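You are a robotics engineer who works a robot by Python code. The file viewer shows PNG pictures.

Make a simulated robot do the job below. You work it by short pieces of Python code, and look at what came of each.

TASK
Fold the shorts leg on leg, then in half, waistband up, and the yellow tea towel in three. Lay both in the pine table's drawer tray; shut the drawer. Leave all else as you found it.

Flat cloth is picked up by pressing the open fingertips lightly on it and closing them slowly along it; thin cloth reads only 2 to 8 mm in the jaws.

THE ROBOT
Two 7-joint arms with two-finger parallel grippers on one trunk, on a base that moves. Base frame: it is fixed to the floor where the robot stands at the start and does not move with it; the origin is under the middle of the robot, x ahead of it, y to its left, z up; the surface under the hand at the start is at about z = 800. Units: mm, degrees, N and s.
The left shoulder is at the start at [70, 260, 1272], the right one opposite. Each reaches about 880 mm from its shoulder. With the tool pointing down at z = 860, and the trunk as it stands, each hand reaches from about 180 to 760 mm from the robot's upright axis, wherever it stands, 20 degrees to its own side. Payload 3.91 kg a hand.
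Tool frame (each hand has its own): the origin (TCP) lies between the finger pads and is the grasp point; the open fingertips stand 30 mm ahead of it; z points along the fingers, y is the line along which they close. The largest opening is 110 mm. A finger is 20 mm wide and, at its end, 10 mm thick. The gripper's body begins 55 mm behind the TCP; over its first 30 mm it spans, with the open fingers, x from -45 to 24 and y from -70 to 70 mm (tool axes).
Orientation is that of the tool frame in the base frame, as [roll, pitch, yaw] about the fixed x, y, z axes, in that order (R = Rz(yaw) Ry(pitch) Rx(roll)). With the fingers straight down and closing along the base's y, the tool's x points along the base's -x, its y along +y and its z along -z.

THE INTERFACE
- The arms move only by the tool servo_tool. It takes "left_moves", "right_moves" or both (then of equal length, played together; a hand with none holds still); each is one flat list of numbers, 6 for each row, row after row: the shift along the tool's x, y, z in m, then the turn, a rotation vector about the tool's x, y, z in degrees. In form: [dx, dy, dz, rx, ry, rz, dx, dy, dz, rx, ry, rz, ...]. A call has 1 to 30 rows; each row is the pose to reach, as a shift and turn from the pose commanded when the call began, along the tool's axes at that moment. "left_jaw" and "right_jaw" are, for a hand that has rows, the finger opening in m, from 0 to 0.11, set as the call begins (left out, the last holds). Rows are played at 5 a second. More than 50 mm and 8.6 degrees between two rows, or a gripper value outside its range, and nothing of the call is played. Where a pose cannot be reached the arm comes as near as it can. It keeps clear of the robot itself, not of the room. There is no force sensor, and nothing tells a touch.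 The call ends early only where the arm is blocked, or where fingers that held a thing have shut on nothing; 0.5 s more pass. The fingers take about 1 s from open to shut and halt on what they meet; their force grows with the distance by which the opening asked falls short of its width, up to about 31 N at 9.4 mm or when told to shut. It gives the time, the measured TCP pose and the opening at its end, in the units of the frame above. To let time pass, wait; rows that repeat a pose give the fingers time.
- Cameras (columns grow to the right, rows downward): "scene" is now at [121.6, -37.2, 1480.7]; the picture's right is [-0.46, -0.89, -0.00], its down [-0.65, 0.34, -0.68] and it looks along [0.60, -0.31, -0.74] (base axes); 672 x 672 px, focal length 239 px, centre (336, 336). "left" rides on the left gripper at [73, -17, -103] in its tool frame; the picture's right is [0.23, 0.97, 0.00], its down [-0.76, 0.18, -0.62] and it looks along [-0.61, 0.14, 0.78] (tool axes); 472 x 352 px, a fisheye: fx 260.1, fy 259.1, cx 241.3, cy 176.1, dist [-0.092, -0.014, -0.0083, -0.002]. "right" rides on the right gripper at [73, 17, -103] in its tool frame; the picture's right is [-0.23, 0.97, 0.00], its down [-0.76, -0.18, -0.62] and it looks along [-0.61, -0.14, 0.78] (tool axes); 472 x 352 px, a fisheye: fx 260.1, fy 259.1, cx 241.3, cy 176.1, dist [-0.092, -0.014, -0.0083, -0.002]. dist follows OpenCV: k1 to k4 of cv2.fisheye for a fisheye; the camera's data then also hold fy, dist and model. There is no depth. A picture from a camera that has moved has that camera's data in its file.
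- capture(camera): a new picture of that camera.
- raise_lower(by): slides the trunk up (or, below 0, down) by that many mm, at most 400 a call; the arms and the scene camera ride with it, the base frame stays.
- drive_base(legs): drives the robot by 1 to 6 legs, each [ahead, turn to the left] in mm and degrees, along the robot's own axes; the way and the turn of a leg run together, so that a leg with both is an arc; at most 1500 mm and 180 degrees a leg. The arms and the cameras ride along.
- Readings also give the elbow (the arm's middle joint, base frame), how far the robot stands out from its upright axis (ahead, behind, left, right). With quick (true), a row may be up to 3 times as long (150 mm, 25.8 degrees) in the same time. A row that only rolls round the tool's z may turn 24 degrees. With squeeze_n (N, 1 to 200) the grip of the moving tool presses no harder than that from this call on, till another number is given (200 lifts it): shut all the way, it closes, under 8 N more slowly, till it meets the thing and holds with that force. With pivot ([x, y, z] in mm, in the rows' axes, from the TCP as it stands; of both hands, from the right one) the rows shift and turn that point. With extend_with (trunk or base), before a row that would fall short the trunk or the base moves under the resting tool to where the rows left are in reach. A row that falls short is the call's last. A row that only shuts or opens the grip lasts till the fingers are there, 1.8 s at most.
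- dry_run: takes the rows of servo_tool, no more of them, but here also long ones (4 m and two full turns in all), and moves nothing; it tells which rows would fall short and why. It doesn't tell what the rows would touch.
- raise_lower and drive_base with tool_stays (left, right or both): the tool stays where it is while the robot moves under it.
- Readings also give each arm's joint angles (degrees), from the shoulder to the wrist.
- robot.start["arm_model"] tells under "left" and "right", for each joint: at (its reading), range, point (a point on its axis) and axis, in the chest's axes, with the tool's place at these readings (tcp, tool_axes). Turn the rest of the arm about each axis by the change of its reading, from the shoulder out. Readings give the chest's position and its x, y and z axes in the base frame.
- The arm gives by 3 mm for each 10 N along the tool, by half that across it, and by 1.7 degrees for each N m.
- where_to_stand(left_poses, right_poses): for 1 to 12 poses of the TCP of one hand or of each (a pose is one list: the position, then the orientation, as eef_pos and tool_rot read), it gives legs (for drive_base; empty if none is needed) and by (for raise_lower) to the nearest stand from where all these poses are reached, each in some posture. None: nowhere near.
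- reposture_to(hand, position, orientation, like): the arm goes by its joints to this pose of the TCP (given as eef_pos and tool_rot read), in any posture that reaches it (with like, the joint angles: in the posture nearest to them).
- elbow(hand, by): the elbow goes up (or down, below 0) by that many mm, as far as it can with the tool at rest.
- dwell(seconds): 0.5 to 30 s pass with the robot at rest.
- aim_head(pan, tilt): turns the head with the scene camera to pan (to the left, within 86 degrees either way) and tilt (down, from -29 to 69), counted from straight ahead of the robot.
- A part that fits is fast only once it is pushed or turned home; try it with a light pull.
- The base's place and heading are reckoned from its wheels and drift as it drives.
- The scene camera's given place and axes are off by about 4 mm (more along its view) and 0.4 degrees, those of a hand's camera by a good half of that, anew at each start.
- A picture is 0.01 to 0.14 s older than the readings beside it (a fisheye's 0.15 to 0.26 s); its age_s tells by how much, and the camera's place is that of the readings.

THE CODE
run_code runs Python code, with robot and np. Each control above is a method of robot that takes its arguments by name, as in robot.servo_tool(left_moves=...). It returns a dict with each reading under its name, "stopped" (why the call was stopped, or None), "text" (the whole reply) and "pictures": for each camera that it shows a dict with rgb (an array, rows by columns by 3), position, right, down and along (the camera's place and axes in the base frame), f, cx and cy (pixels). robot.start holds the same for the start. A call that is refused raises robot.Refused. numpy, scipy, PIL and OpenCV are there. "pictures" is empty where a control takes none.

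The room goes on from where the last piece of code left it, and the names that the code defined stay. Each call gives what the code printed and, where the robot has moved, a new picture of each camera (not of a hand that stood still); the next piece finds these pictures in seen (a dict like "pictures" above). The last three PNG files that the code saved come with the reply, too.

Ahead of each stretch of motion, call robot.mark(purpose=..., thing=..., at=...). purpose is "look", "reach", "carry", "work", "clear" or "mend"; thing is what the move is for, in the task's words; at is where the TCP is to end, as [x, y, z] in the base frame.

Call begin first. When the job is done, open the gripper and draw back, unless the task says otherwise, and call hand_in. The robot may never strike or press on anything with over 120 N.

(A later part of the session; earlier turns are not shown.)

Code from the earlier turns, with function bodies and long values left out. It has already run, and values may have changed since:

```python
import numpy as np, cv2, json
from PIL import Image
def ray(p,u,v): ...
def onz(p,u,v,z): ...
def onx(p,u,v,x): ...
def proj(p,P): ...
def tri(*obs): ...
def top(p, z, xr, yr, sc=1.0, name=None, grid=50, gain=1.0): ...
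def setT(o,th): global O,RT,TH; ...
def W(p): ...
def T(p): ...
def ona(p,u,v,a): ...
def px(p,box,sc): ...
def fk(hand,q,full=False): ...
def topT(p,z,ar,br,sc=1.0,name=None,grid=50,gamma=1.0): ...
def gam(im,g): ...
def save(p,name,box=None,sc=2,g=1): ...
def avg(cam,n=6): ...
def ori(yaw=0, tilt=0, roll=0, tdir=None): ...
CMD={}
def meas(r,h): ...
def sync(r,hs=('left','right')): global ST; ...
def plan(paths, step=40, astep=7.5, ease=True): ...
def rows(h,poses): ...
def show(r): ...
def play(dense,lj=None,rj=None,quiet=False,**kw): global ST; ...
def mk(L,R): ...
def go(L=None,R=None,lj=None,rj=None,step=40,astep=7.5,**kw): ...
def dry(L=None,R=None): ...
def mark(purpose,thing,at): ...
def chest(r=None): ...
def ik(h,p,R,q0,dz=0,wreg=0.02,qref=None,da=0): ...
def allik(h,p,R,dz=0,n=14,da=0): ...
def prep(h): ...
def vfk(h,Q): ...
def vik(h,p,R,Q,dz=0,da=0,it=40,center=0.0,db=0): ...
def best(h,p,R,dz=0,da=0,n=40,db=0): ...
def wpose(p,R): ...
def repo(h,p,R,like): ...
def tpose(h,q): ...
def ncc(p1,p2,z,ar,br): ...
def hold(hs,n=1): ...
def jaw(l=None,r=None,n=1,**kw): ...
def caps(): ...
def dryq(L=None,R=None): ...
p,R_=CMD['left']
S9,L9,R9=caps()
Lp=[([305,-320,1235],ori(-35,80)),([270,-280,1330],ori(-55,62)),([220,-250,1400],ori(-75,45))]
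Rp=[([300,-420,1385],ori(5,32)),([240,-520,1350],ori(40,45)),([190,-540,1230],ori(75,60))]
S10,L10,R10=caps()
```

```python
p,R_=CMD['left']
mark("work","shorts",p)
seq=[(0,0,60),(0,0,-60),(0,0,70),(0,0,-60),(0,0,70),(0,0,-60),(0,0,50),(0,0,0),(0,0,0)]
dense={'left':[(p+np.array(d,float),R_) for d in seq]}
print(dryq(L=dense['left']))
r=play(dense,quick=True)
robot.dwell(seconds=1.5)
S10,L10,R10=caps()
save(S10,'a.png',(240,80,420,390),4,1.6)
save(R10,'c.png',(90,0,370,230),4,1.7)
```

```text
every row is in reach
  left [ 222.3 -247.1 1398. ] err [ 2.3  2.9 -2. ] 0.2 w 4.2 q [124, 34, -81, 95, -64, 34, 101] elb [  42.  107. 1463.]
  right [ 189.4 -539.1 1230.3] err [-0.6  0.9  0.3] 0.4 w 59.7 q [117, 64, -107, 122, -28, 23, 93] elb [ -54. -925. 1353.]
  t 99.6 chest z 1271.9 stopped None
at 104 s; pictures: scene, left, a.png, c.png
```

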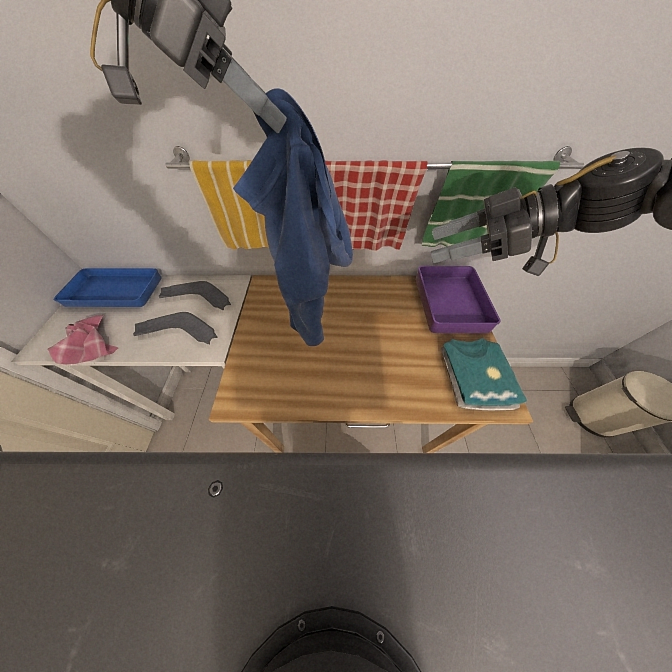

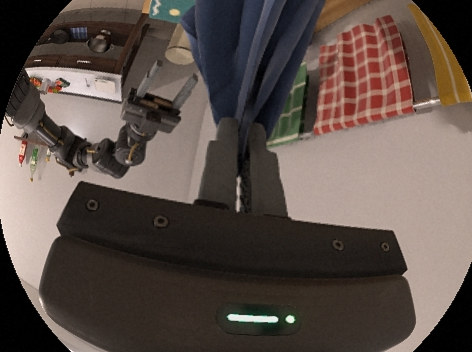

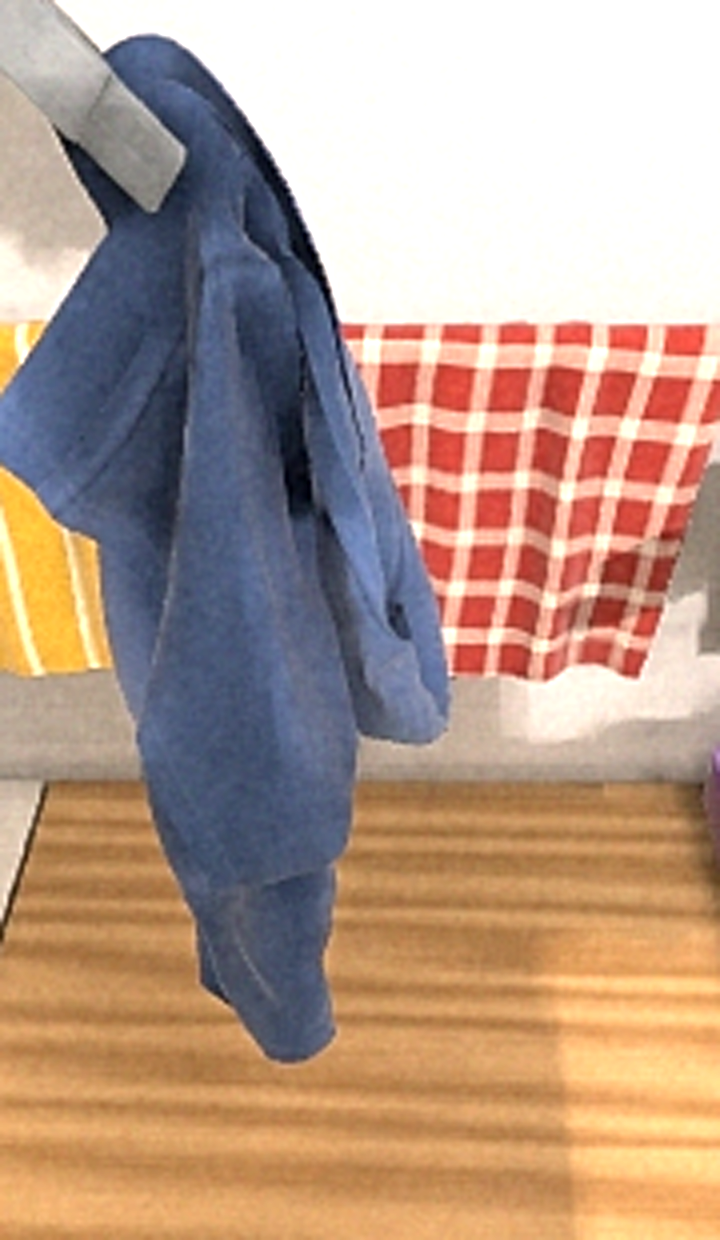

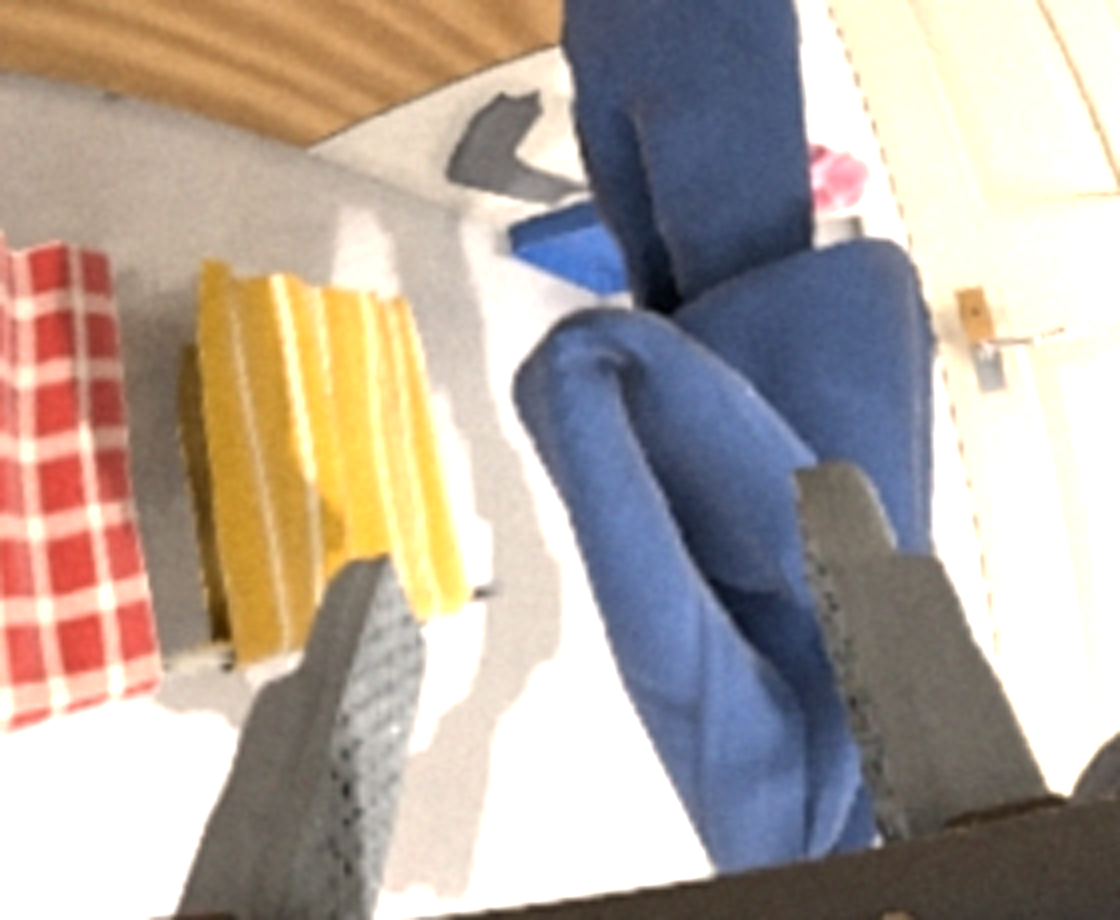

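```python
S10,L10,R10=avg('scene',5),avg('left',5),avg('right',5)
save(S10,'a.png',(225,80,365,280),6,1.9)
save(L10,'b.png',(160,0,340,220),5,2.3)
s10=px(S10,(240,80),4);r10=px(R10,(90,0),4)
for n,o in [('bottom fold',(s10(425,740),r10(600,312))),('T',(s10(405,520),r10(700,715))),('fold2',(s10(345,860),r10(890,245)))]:
    X,e=tri(*o);print(n,T(X).round(),e)
for q in [(0,440),(60,515),(150,40),(300,1060)]:
    o,d=ray(*s10(*q));print(q,[T(o+d*t).round().tolist() for t in (380,430,480,530,600,680)])
```

```text
bottom fold [ 244. -362. 1140.] [1.0, 1.0]
T [ 238. -350. 1265.] [5.9, 5.9]
fold2 [ 157. -321. 1131.] [3.4, 3.4]
(0, 440) [[154.0, -217.0, 1327.0], [198.0, -200.0, 1308.0], [241.0, -184.0, 1290.0], [284.0, -168.0, 1271.0], [345.0, -146.0, 1244.0], [415.0, -120.0, 1214.0]]
(60, 515) [[149.0, -231.0, 1306.0], [192.0, -217.0, 1284.0], [235.0, -202.0, 1263.0], [277.0, -188.0, 1241.0], [337.0, -168.0, 1211.0], [406.0, -145.0, 1176.0]]
(150, 40) [[194.0, -276.0, 1411.0], [243.0, -268.0, 1403.0], [292.0, -259.0, 1396.0], [340.0, -251.0, 1388.0], [408.0, -239.0, 1377.0], [486.0, -226.0, 1364.0]]
(300, 1060) [[30.0, -306.0, 1153.0], [57.0, -302.0, 1111.0], [84.0, -297.0, 1069.0], [111.0, -293.0, 1028.0], [149.0, -287.0, 969.0], [193.0, -280.0, 902.0]]
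at 106 s; pictures: a.png, b.png
```

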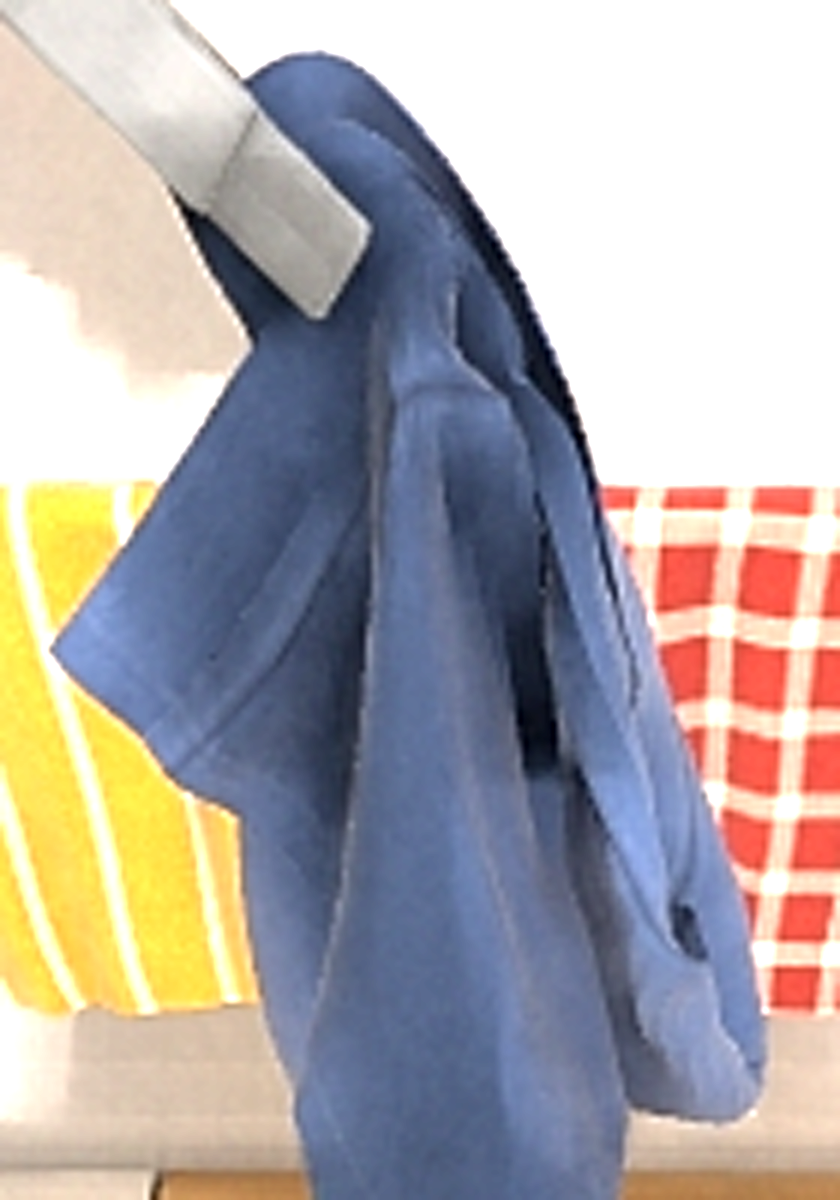

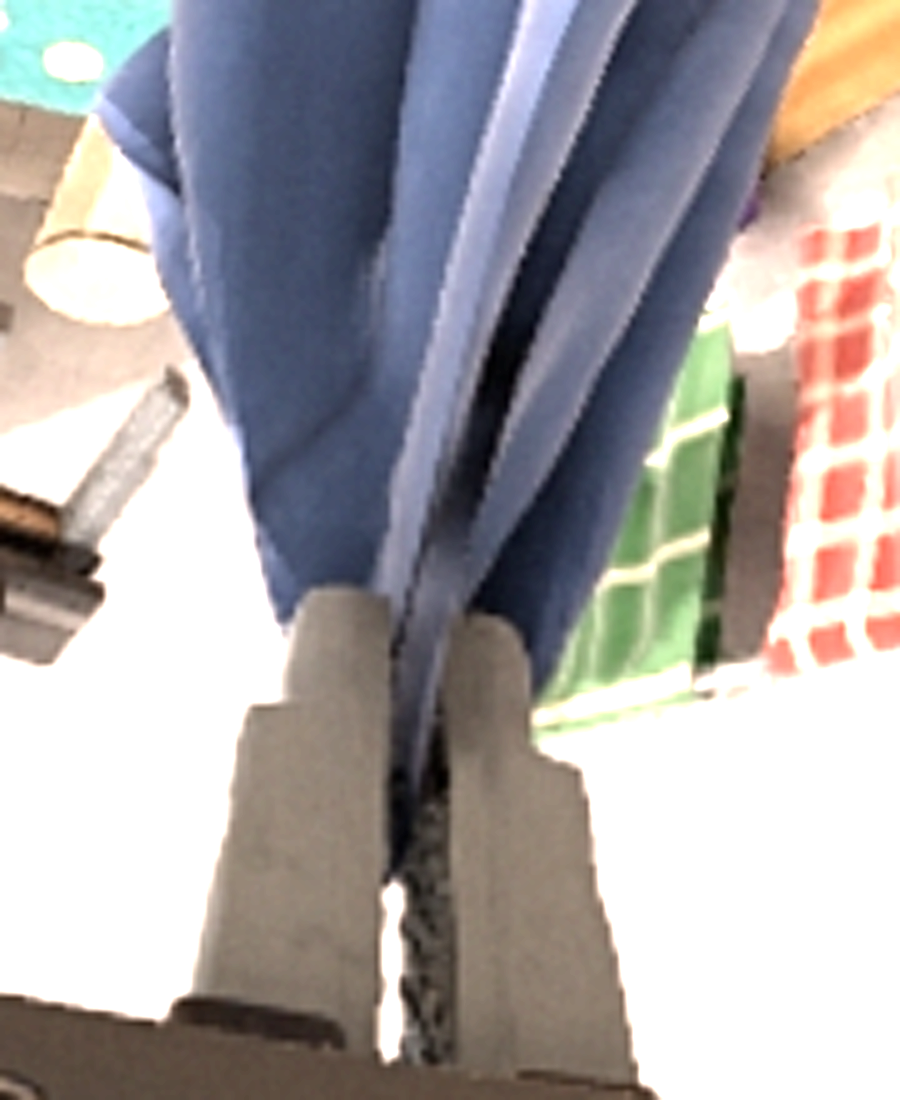

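```python
for Lp in ([([290,-280,1370],ori(-30,40)),([360,-300,1335],ori(15,30))],[([290,-280,1370],ori(-30,40)),([345,-300,1335],ori(15,30))],[([290,-280,1370],ori(-30,40)),([350,-300,1335],ori(10,32))]):
    Rp=[([190,-500,1230],ori(60,70)),([195,-440,1235],ori(48,85))]
    print(dryq(L=Lp,R=Rp))
```

```text
every row is in reach
every row is in reach
every row is in reach
at 106 s; pictures: scene
```

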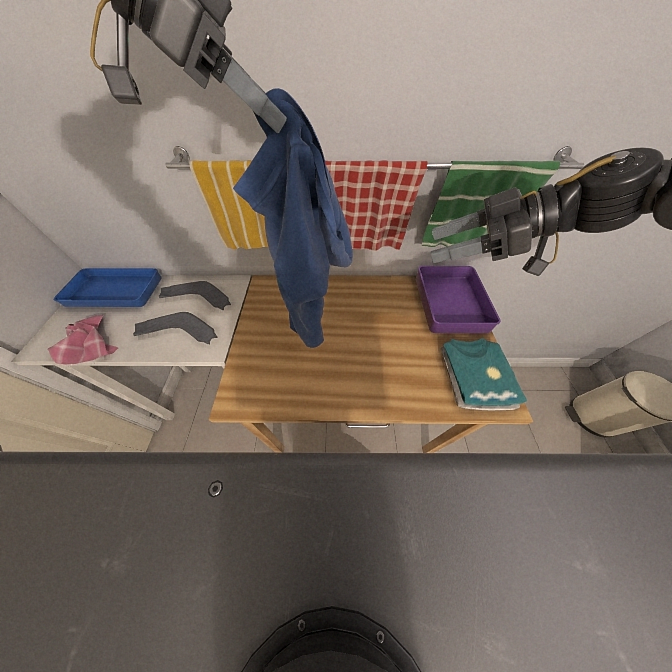

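```python
Lp=[([290,-280,1370],ori(-30,40)),([350,-300,1335],ori(15,30))]
Rp=[([190,-500,1230],ori(60,70)),([195,-435,1235],ori(48,85))]
mark("reach","shorts' waist corner",Rp[-1][0])
r=go(L=Lp,R=Rp,step=18,astep=5)
robot.dwell(seconds=1.5)
S11,L11,R11=caps()
save(S11,'a.png',(270,120,410,330),5.5,1.7)
save(L11,'b.png',(100,0,380,230),4,1.9)
save(R11,'c.png',(90,0,370,230),4,1.7)
```

```text
left [ 350.5 -298.8 1334.4] err [ 0.5  1.2 -0.6] 0.2 w 4.2 q [134, -10, -120, 55, -79, 26, 166] elb [  48. -172. 1515.]
  right [ 193.9 -433.9 1235. ] err [-1.1  1.1  0. ] 0.5 w 59.7 q [95, 52, -101, 140, 4, -39, 89] elb [  24. -881. 1287.]
  t 110.7 chest z 1272.2 stopped None
at 114 s; pictures: scene, right, left, a.png, b.png, c.png
```

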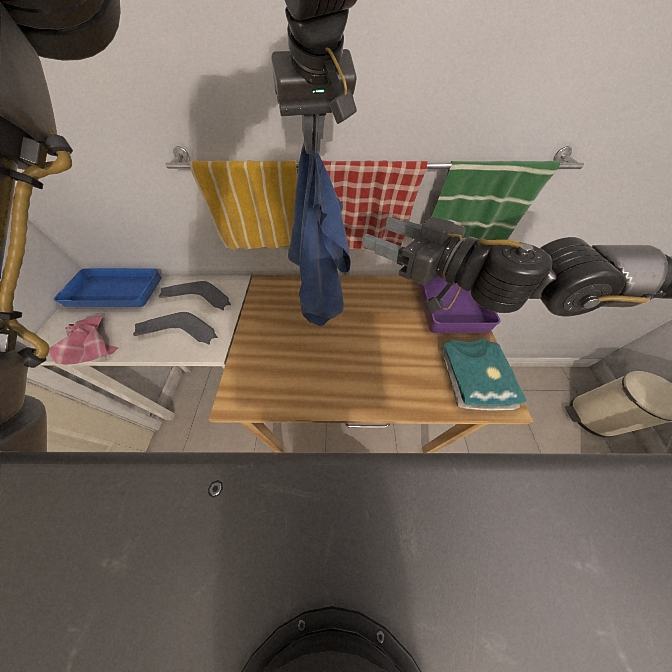

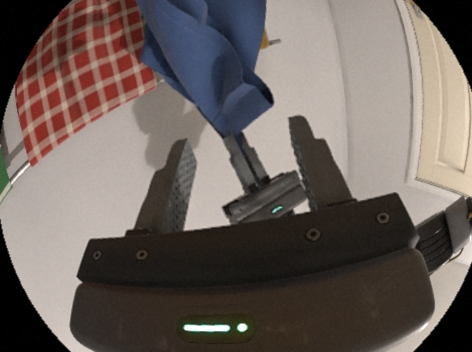

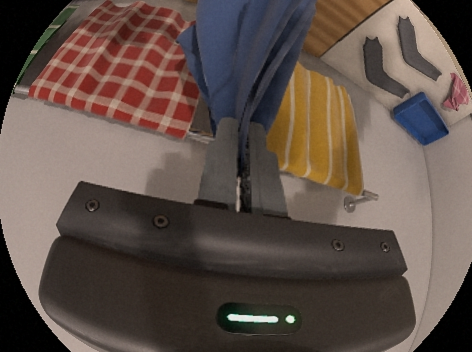

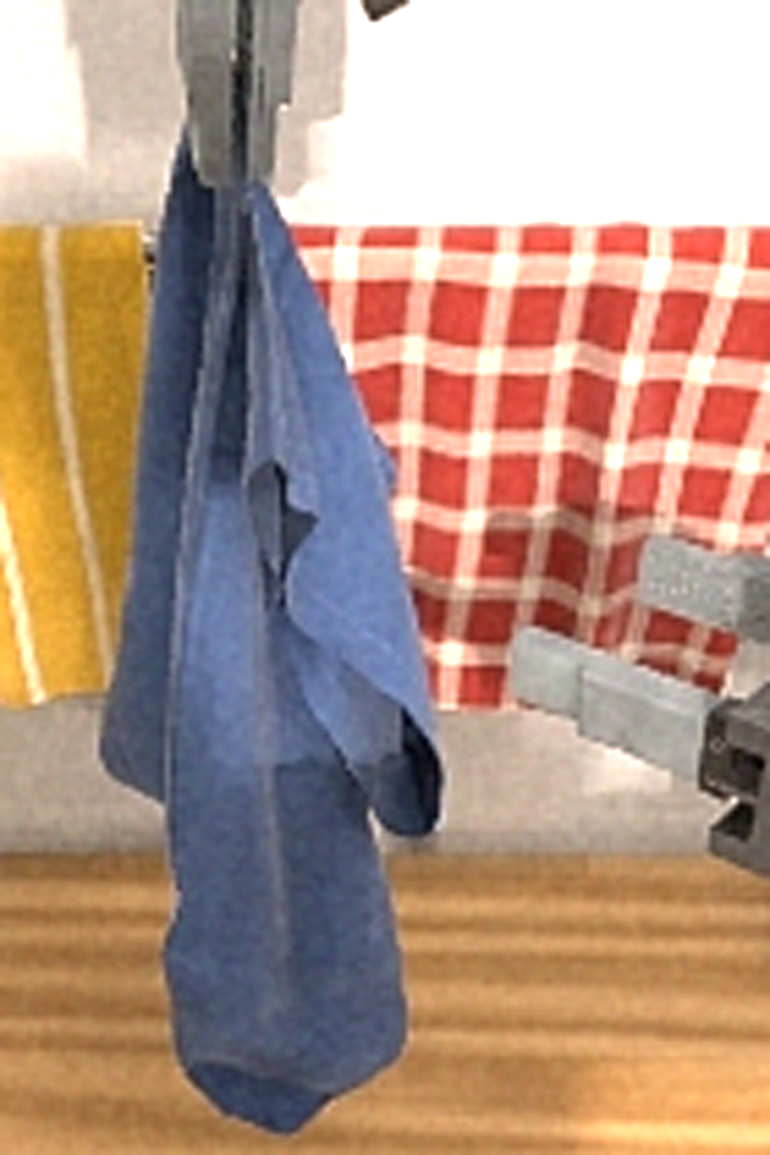

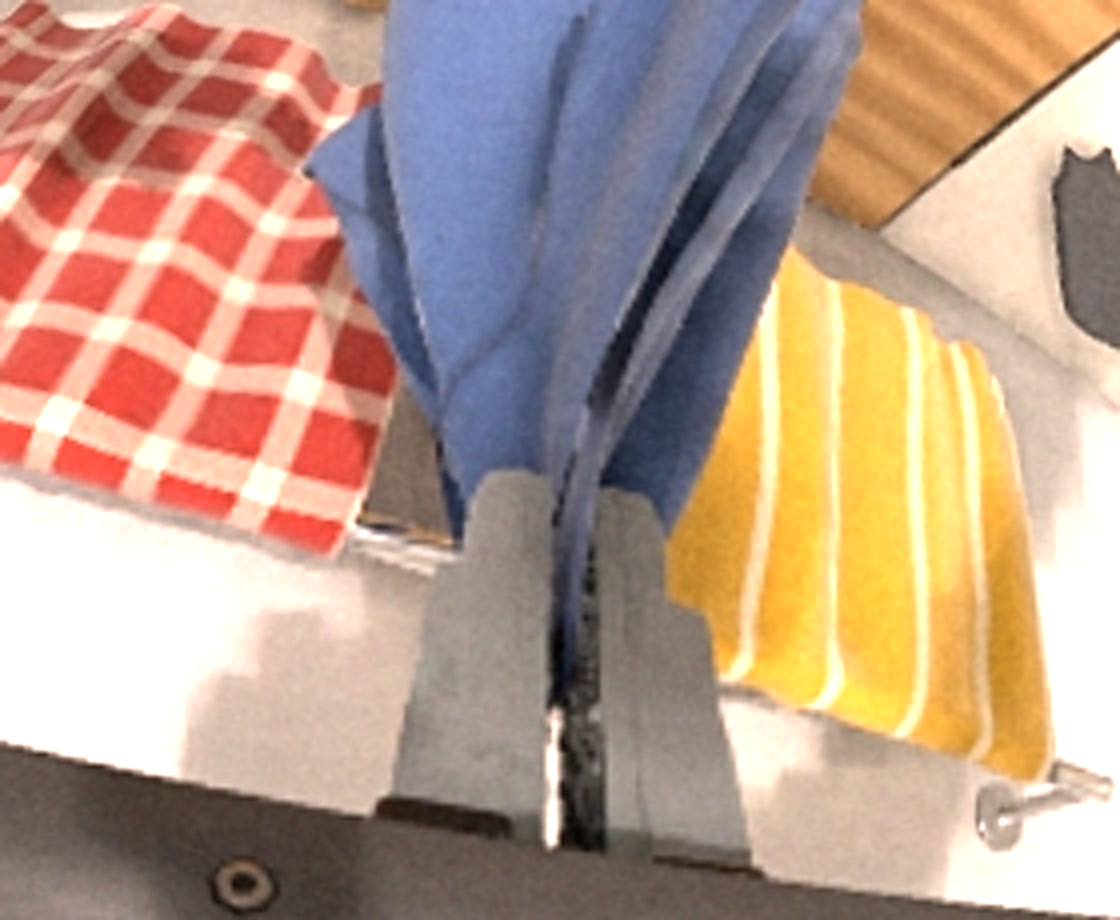

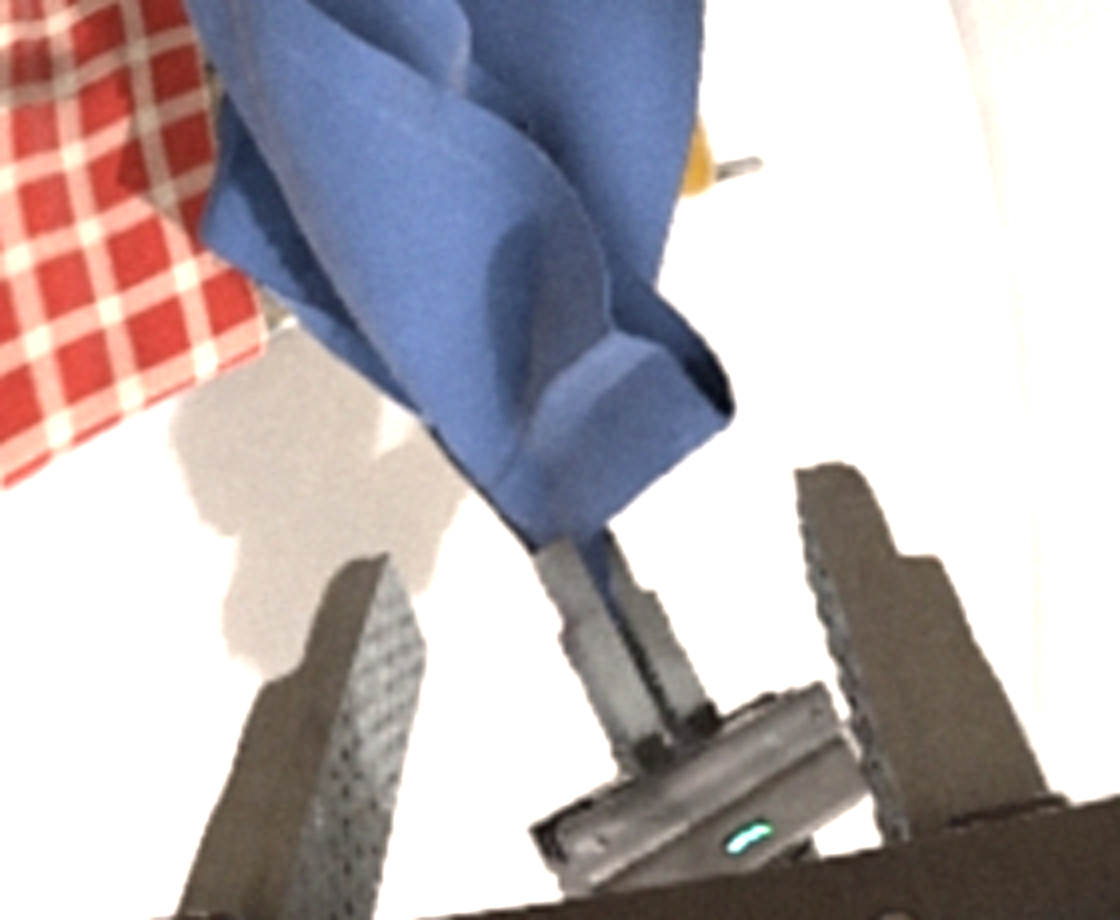

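```python
S11,L11,R11=avg('scene',6),avg('left',6),avg('right',6)
def enh(p,name,box,sc,clip=4):
    im=p['rgb'][box[1]:box[3],box[0]:box[2]]
    im=cv2.resize(im,None,fx=sc,fy=sc,interpolation=cv2.INTER_CUBIC)
    g=im.astype(float).mean(2);m=(im[...,2].astype(int)-im[...,0])>12
    lo=cv2.GaussianBlur(g*m,(0,0),sc*5)/np.maximum(cv2.GaussianBlur(m*1.,(0,0),sc*5),1e-3)
    o=np.clip(130+(g-lo)/np.maximum(lo,15)*330+(lo-60)*0.8,0,255)
    out=np.where(m[...,None],np.stack([o*0.85,o*0.92,o],-1),im*0.6).astype(np.uint8)
    Image.fromarray(out).save(name)
enh(S11,'a.png',(280,140,365,290),8)
enh(R11,'b.png',(125,0,285,150),7)
enh(L11,'c.png',(170,0,320,150),7)
```

```text
at 114 s; pictures: a.png, b.png, c.png
```

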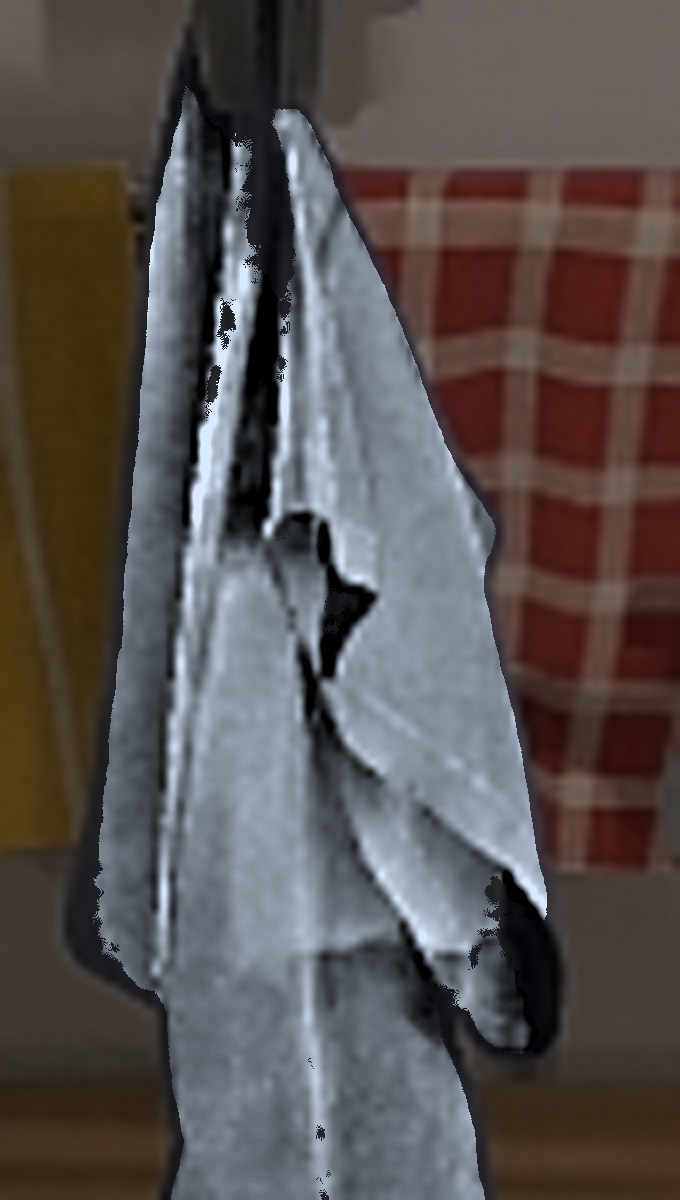

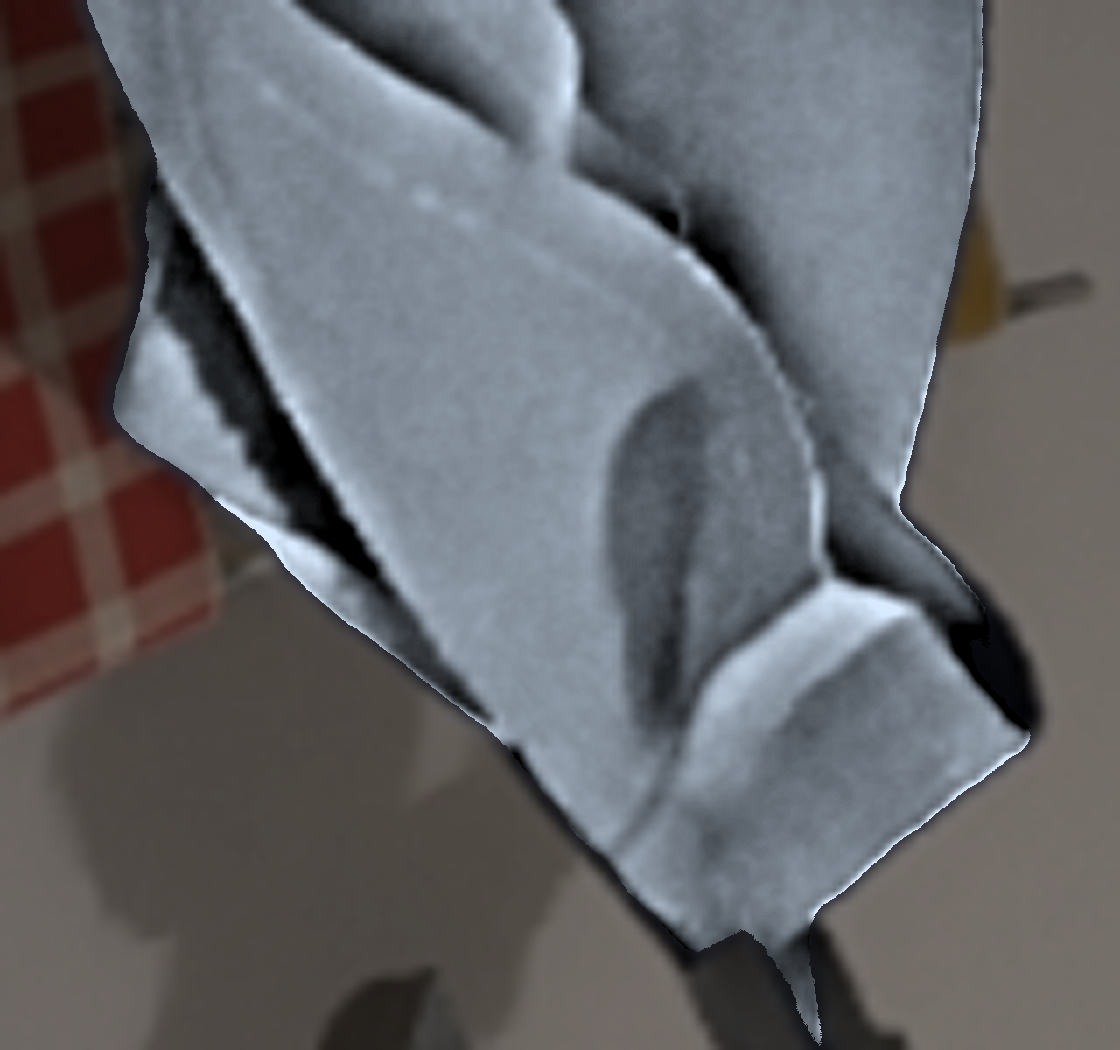

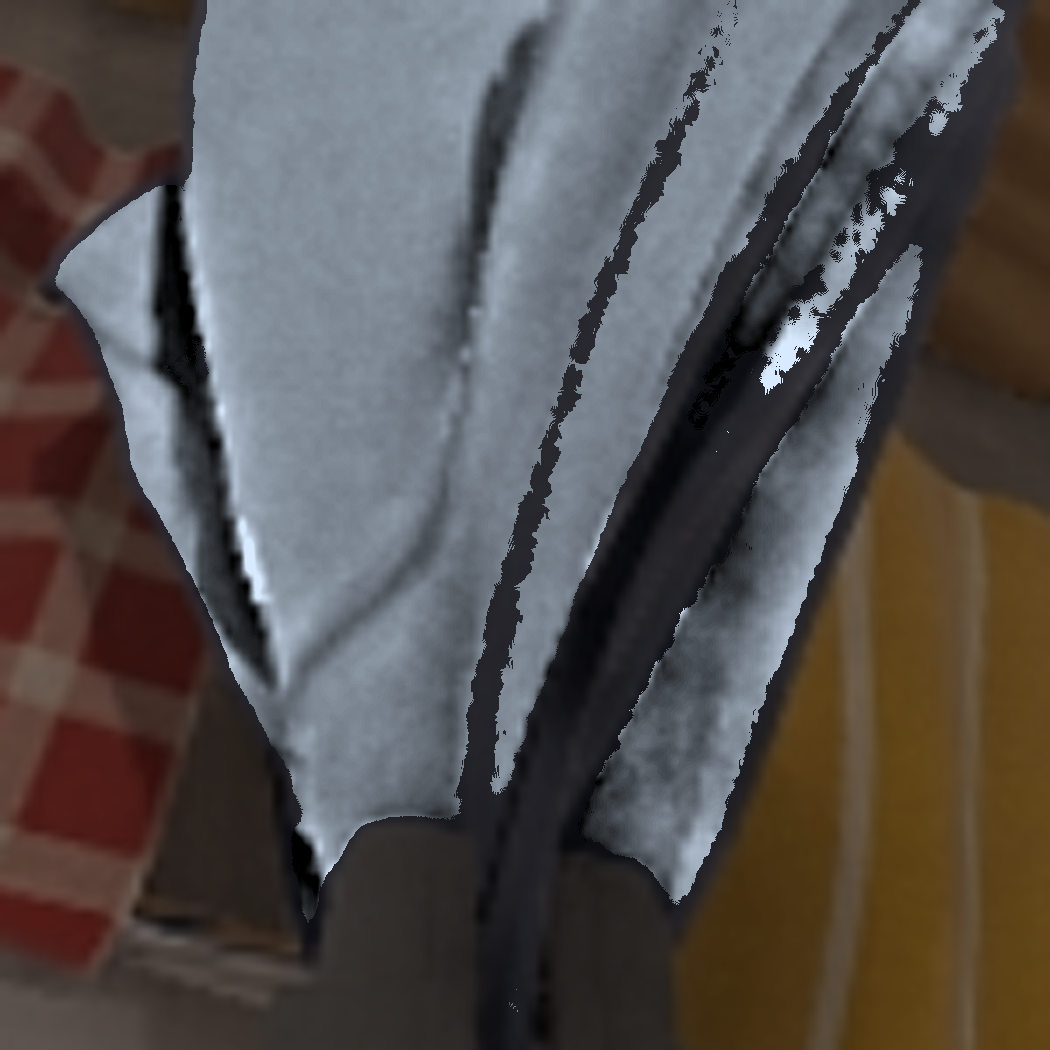

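```python
s11=px(S11,(280,140),8);r11=px(R11,(125,0),7)
for n,o in [('tip',(s11(298,512),r11(1033,738))),('kink',(s11(376,596),r11(912,608))),('kink2',(s11(325,678),r11(825,578))),('back',(s11(268,540),r11(985,590))),('mid',(s11(400,795),r11(690,245)))]:
    X,e=tri(*o);print(n,T(X).round(),e)
print(CMD['left'][0]+CMD['left'][1][:,2]*30)
```

```text
tip [ 273. -307. 1254.] [2.4, 2.4]
kink [ 278. -323. 1231.] [0.6, 0.6]
kink2 [ 286. -317. 1217.] [13.2, 13.2]
back [ 288. -296. 1237.] [0.9, 0.9]
mid [ 295. -328. 1170.] [3.1, 3.1]
[ 364.48888739 -296.11771432 1309.01923789]
at 114 s; pictures: none, as the robot has not moved
```

```python
Rp=[([228,-360,1238],ori(40,92)),([282,-318,1242],ori(36,95))]
t=dryq(R=Rp);print(t)
if t.startswith('every'):
    mark("mend","shorts' caught leg",Rp[-1][0])
    r=go(R=Rp,rj=60,step=[28,16],astep=4)
    r=jaw(r=0)
    S12,L12,R12=caps()
    save(S12,'a.png',(270,120,410,330),5,1.7)
    save(L12,'b.png',(100,0,380,230),3.5,1.9)
    save(R12,'c.png',(90,0,370,230),3.5,1.7)
```

```text
every row is in reach
  left [ 351.2 -298.3 1334. ] err [ 1.2  1.7 -1. ] 0.2 w 4.2 q [134, -10, -120, 55, -79, 26, 166] elb [  48. -172. 1515.]
  right [ 280.8 -316.8 1242. ] err [-1.2  1.2  0. ] 0.2 w 59.7 q [78, 25, -91, 120, 28, -55, 60] elb [ 118. -732. 1196.]
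  t 116.1 chest z 1271.8 stopped None
  left [ 351.  -298.5 1334. ] err [ 1.   1.5 -1. ] 0.2 w 4.2 q [134, -10, -120, 55, -79, 27, 166] elb [  48. -172. 1515.]
  right [ 280.4 -316.7 1241.9] err [-1.6  1.3 -0.1] 0.3 w 2.7 q [78, 25, -91, 120, 28, -55, 59] elb [ 117. -730. 1194.]
  t 117.7 chest z 1271.8 stopped None
at 119 s; pictures: scene, right, a.png, b.png, c.png
```

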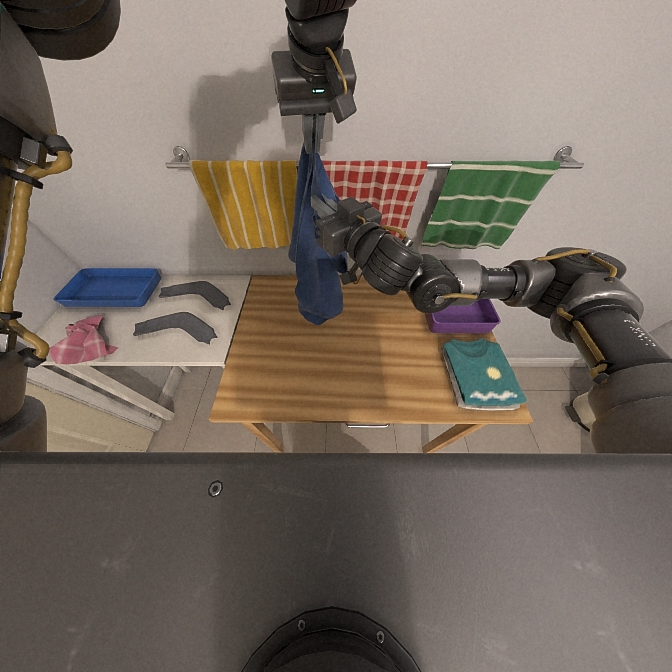

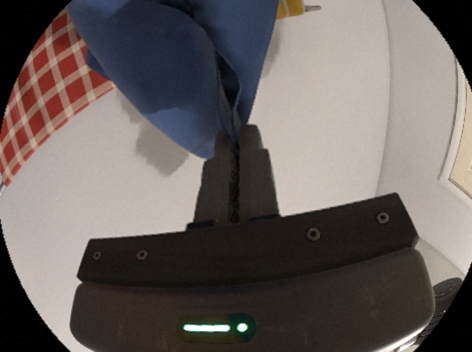

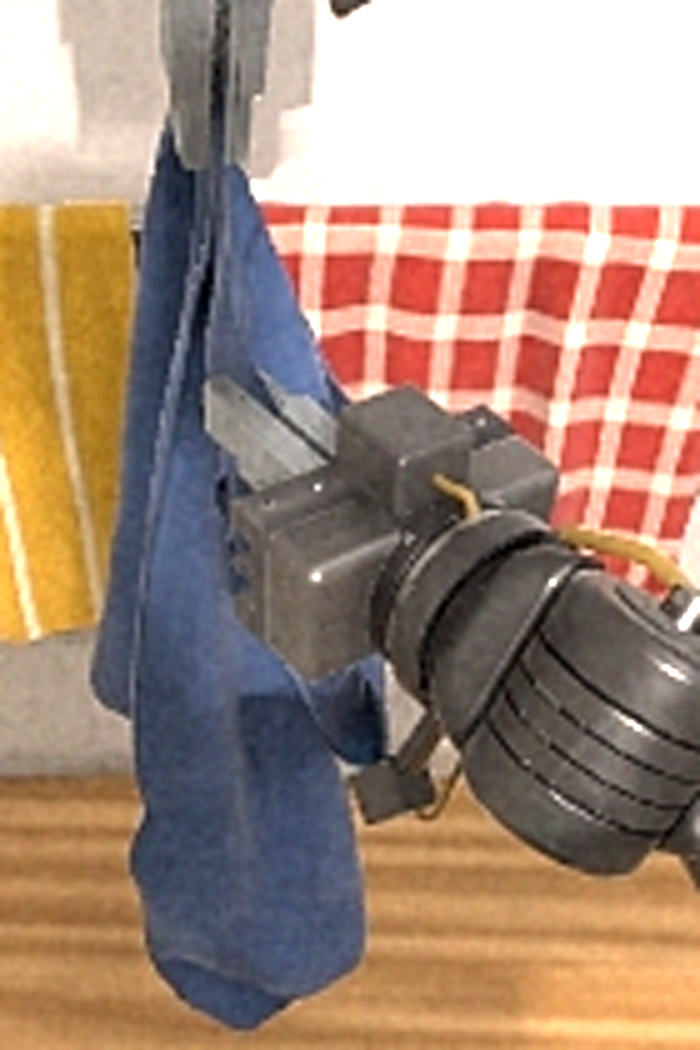

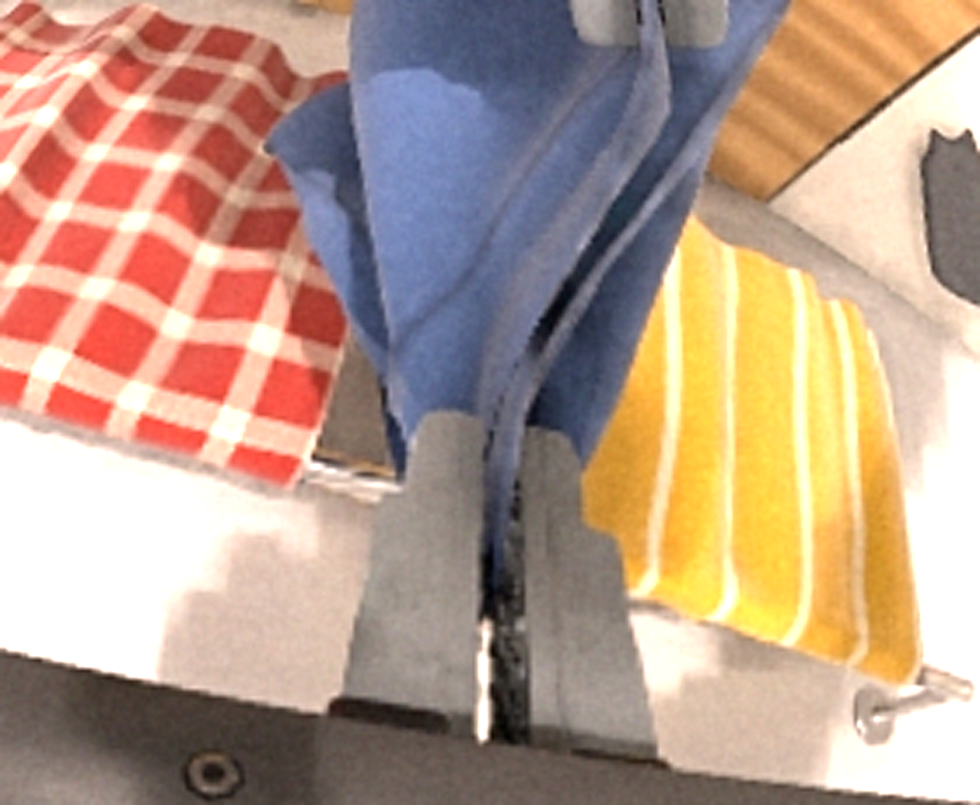

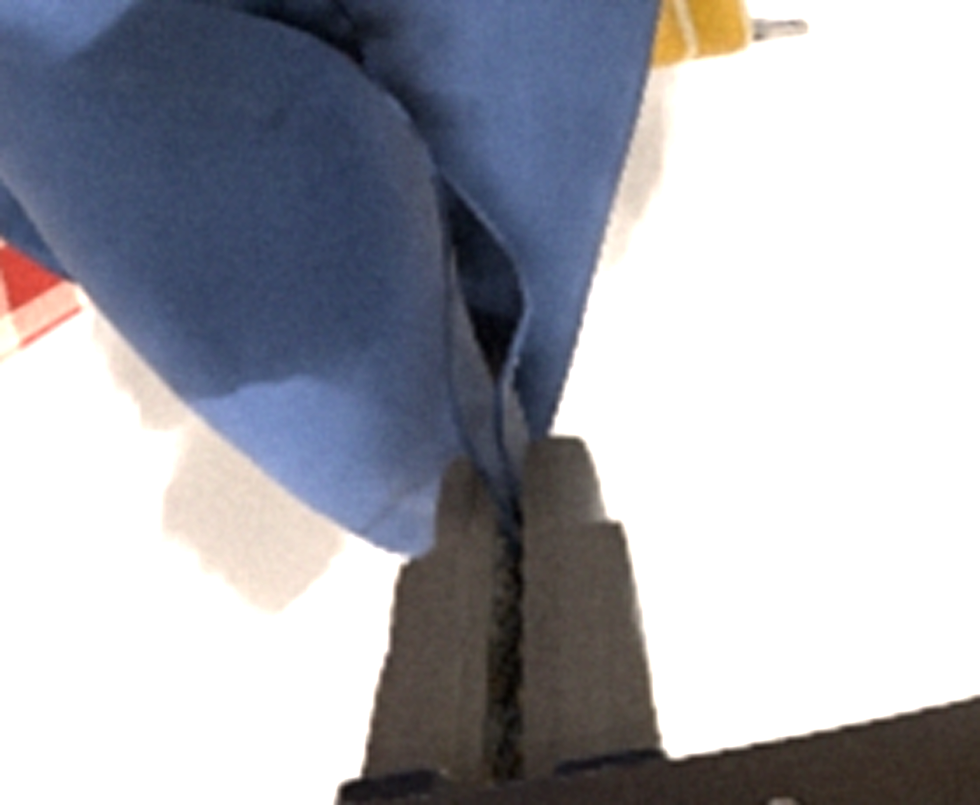

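```python
Lp=[([300,-270,1380],ori(-55,42)),(None,None)]
Rp=[([264,-362,1293],ori(55,95)),([247,-391,1258],None)]
t=dryq(L=Lp,R=Rp);print(t)
if t.startswith('every'):
    mark("mend","shorts' caught leg",Rp[-1][0])
    jaw(l=0,squeeze_n=12)
    r=go(L=Lp,R=Rp,step=[15,8],astep=6)
    S12,L12,R12=caps()
    save(S12,'a.png',(250,100,410,330),5,1.7)
    save(L12,'b.png',(100,0,380,230),3.5,1.9)
    save(R12,'c.png',(90,0,370,230),3.5,1.7)
```

```text
every row is in reach
  left [ 350.5 -299.4 1334.8] err [ 0.5  0.6 -0.2] 0.3 w 4.6 q [134, -10, -120, 55, -79, 27, 166] elb [  48. -173. 1515.]
  right [ 280.3 -316.7 1241.9] err [-1.7  1.3 -0.1] 0.4 w 2.7 q [78, 25, -91, 120, 28, -55, 59] elb [ 117. -730. 1194.]
  t 120.2 chest z 1271.8 stopped None
  left [ 300.4 -269.3 1379.8] err [ 0.4  0.7 -0.2] 0.2 w 3.4 q [135, 24, -107, 88, -47, 29, 119] elb [  30.   51. 1518.]
  right [ 246.  -389.8 1257.3] err [-1.   1.2 -0.7] 0.5 w 2.7 q [84, 45, -92, 126, 10, -25, 80] elb [  58. -845. 1243.]
  t 125.5 chest z 1272.3 stopped None
at 128 s; pictures: scene, right, left, a.png, b.png, c.png
```

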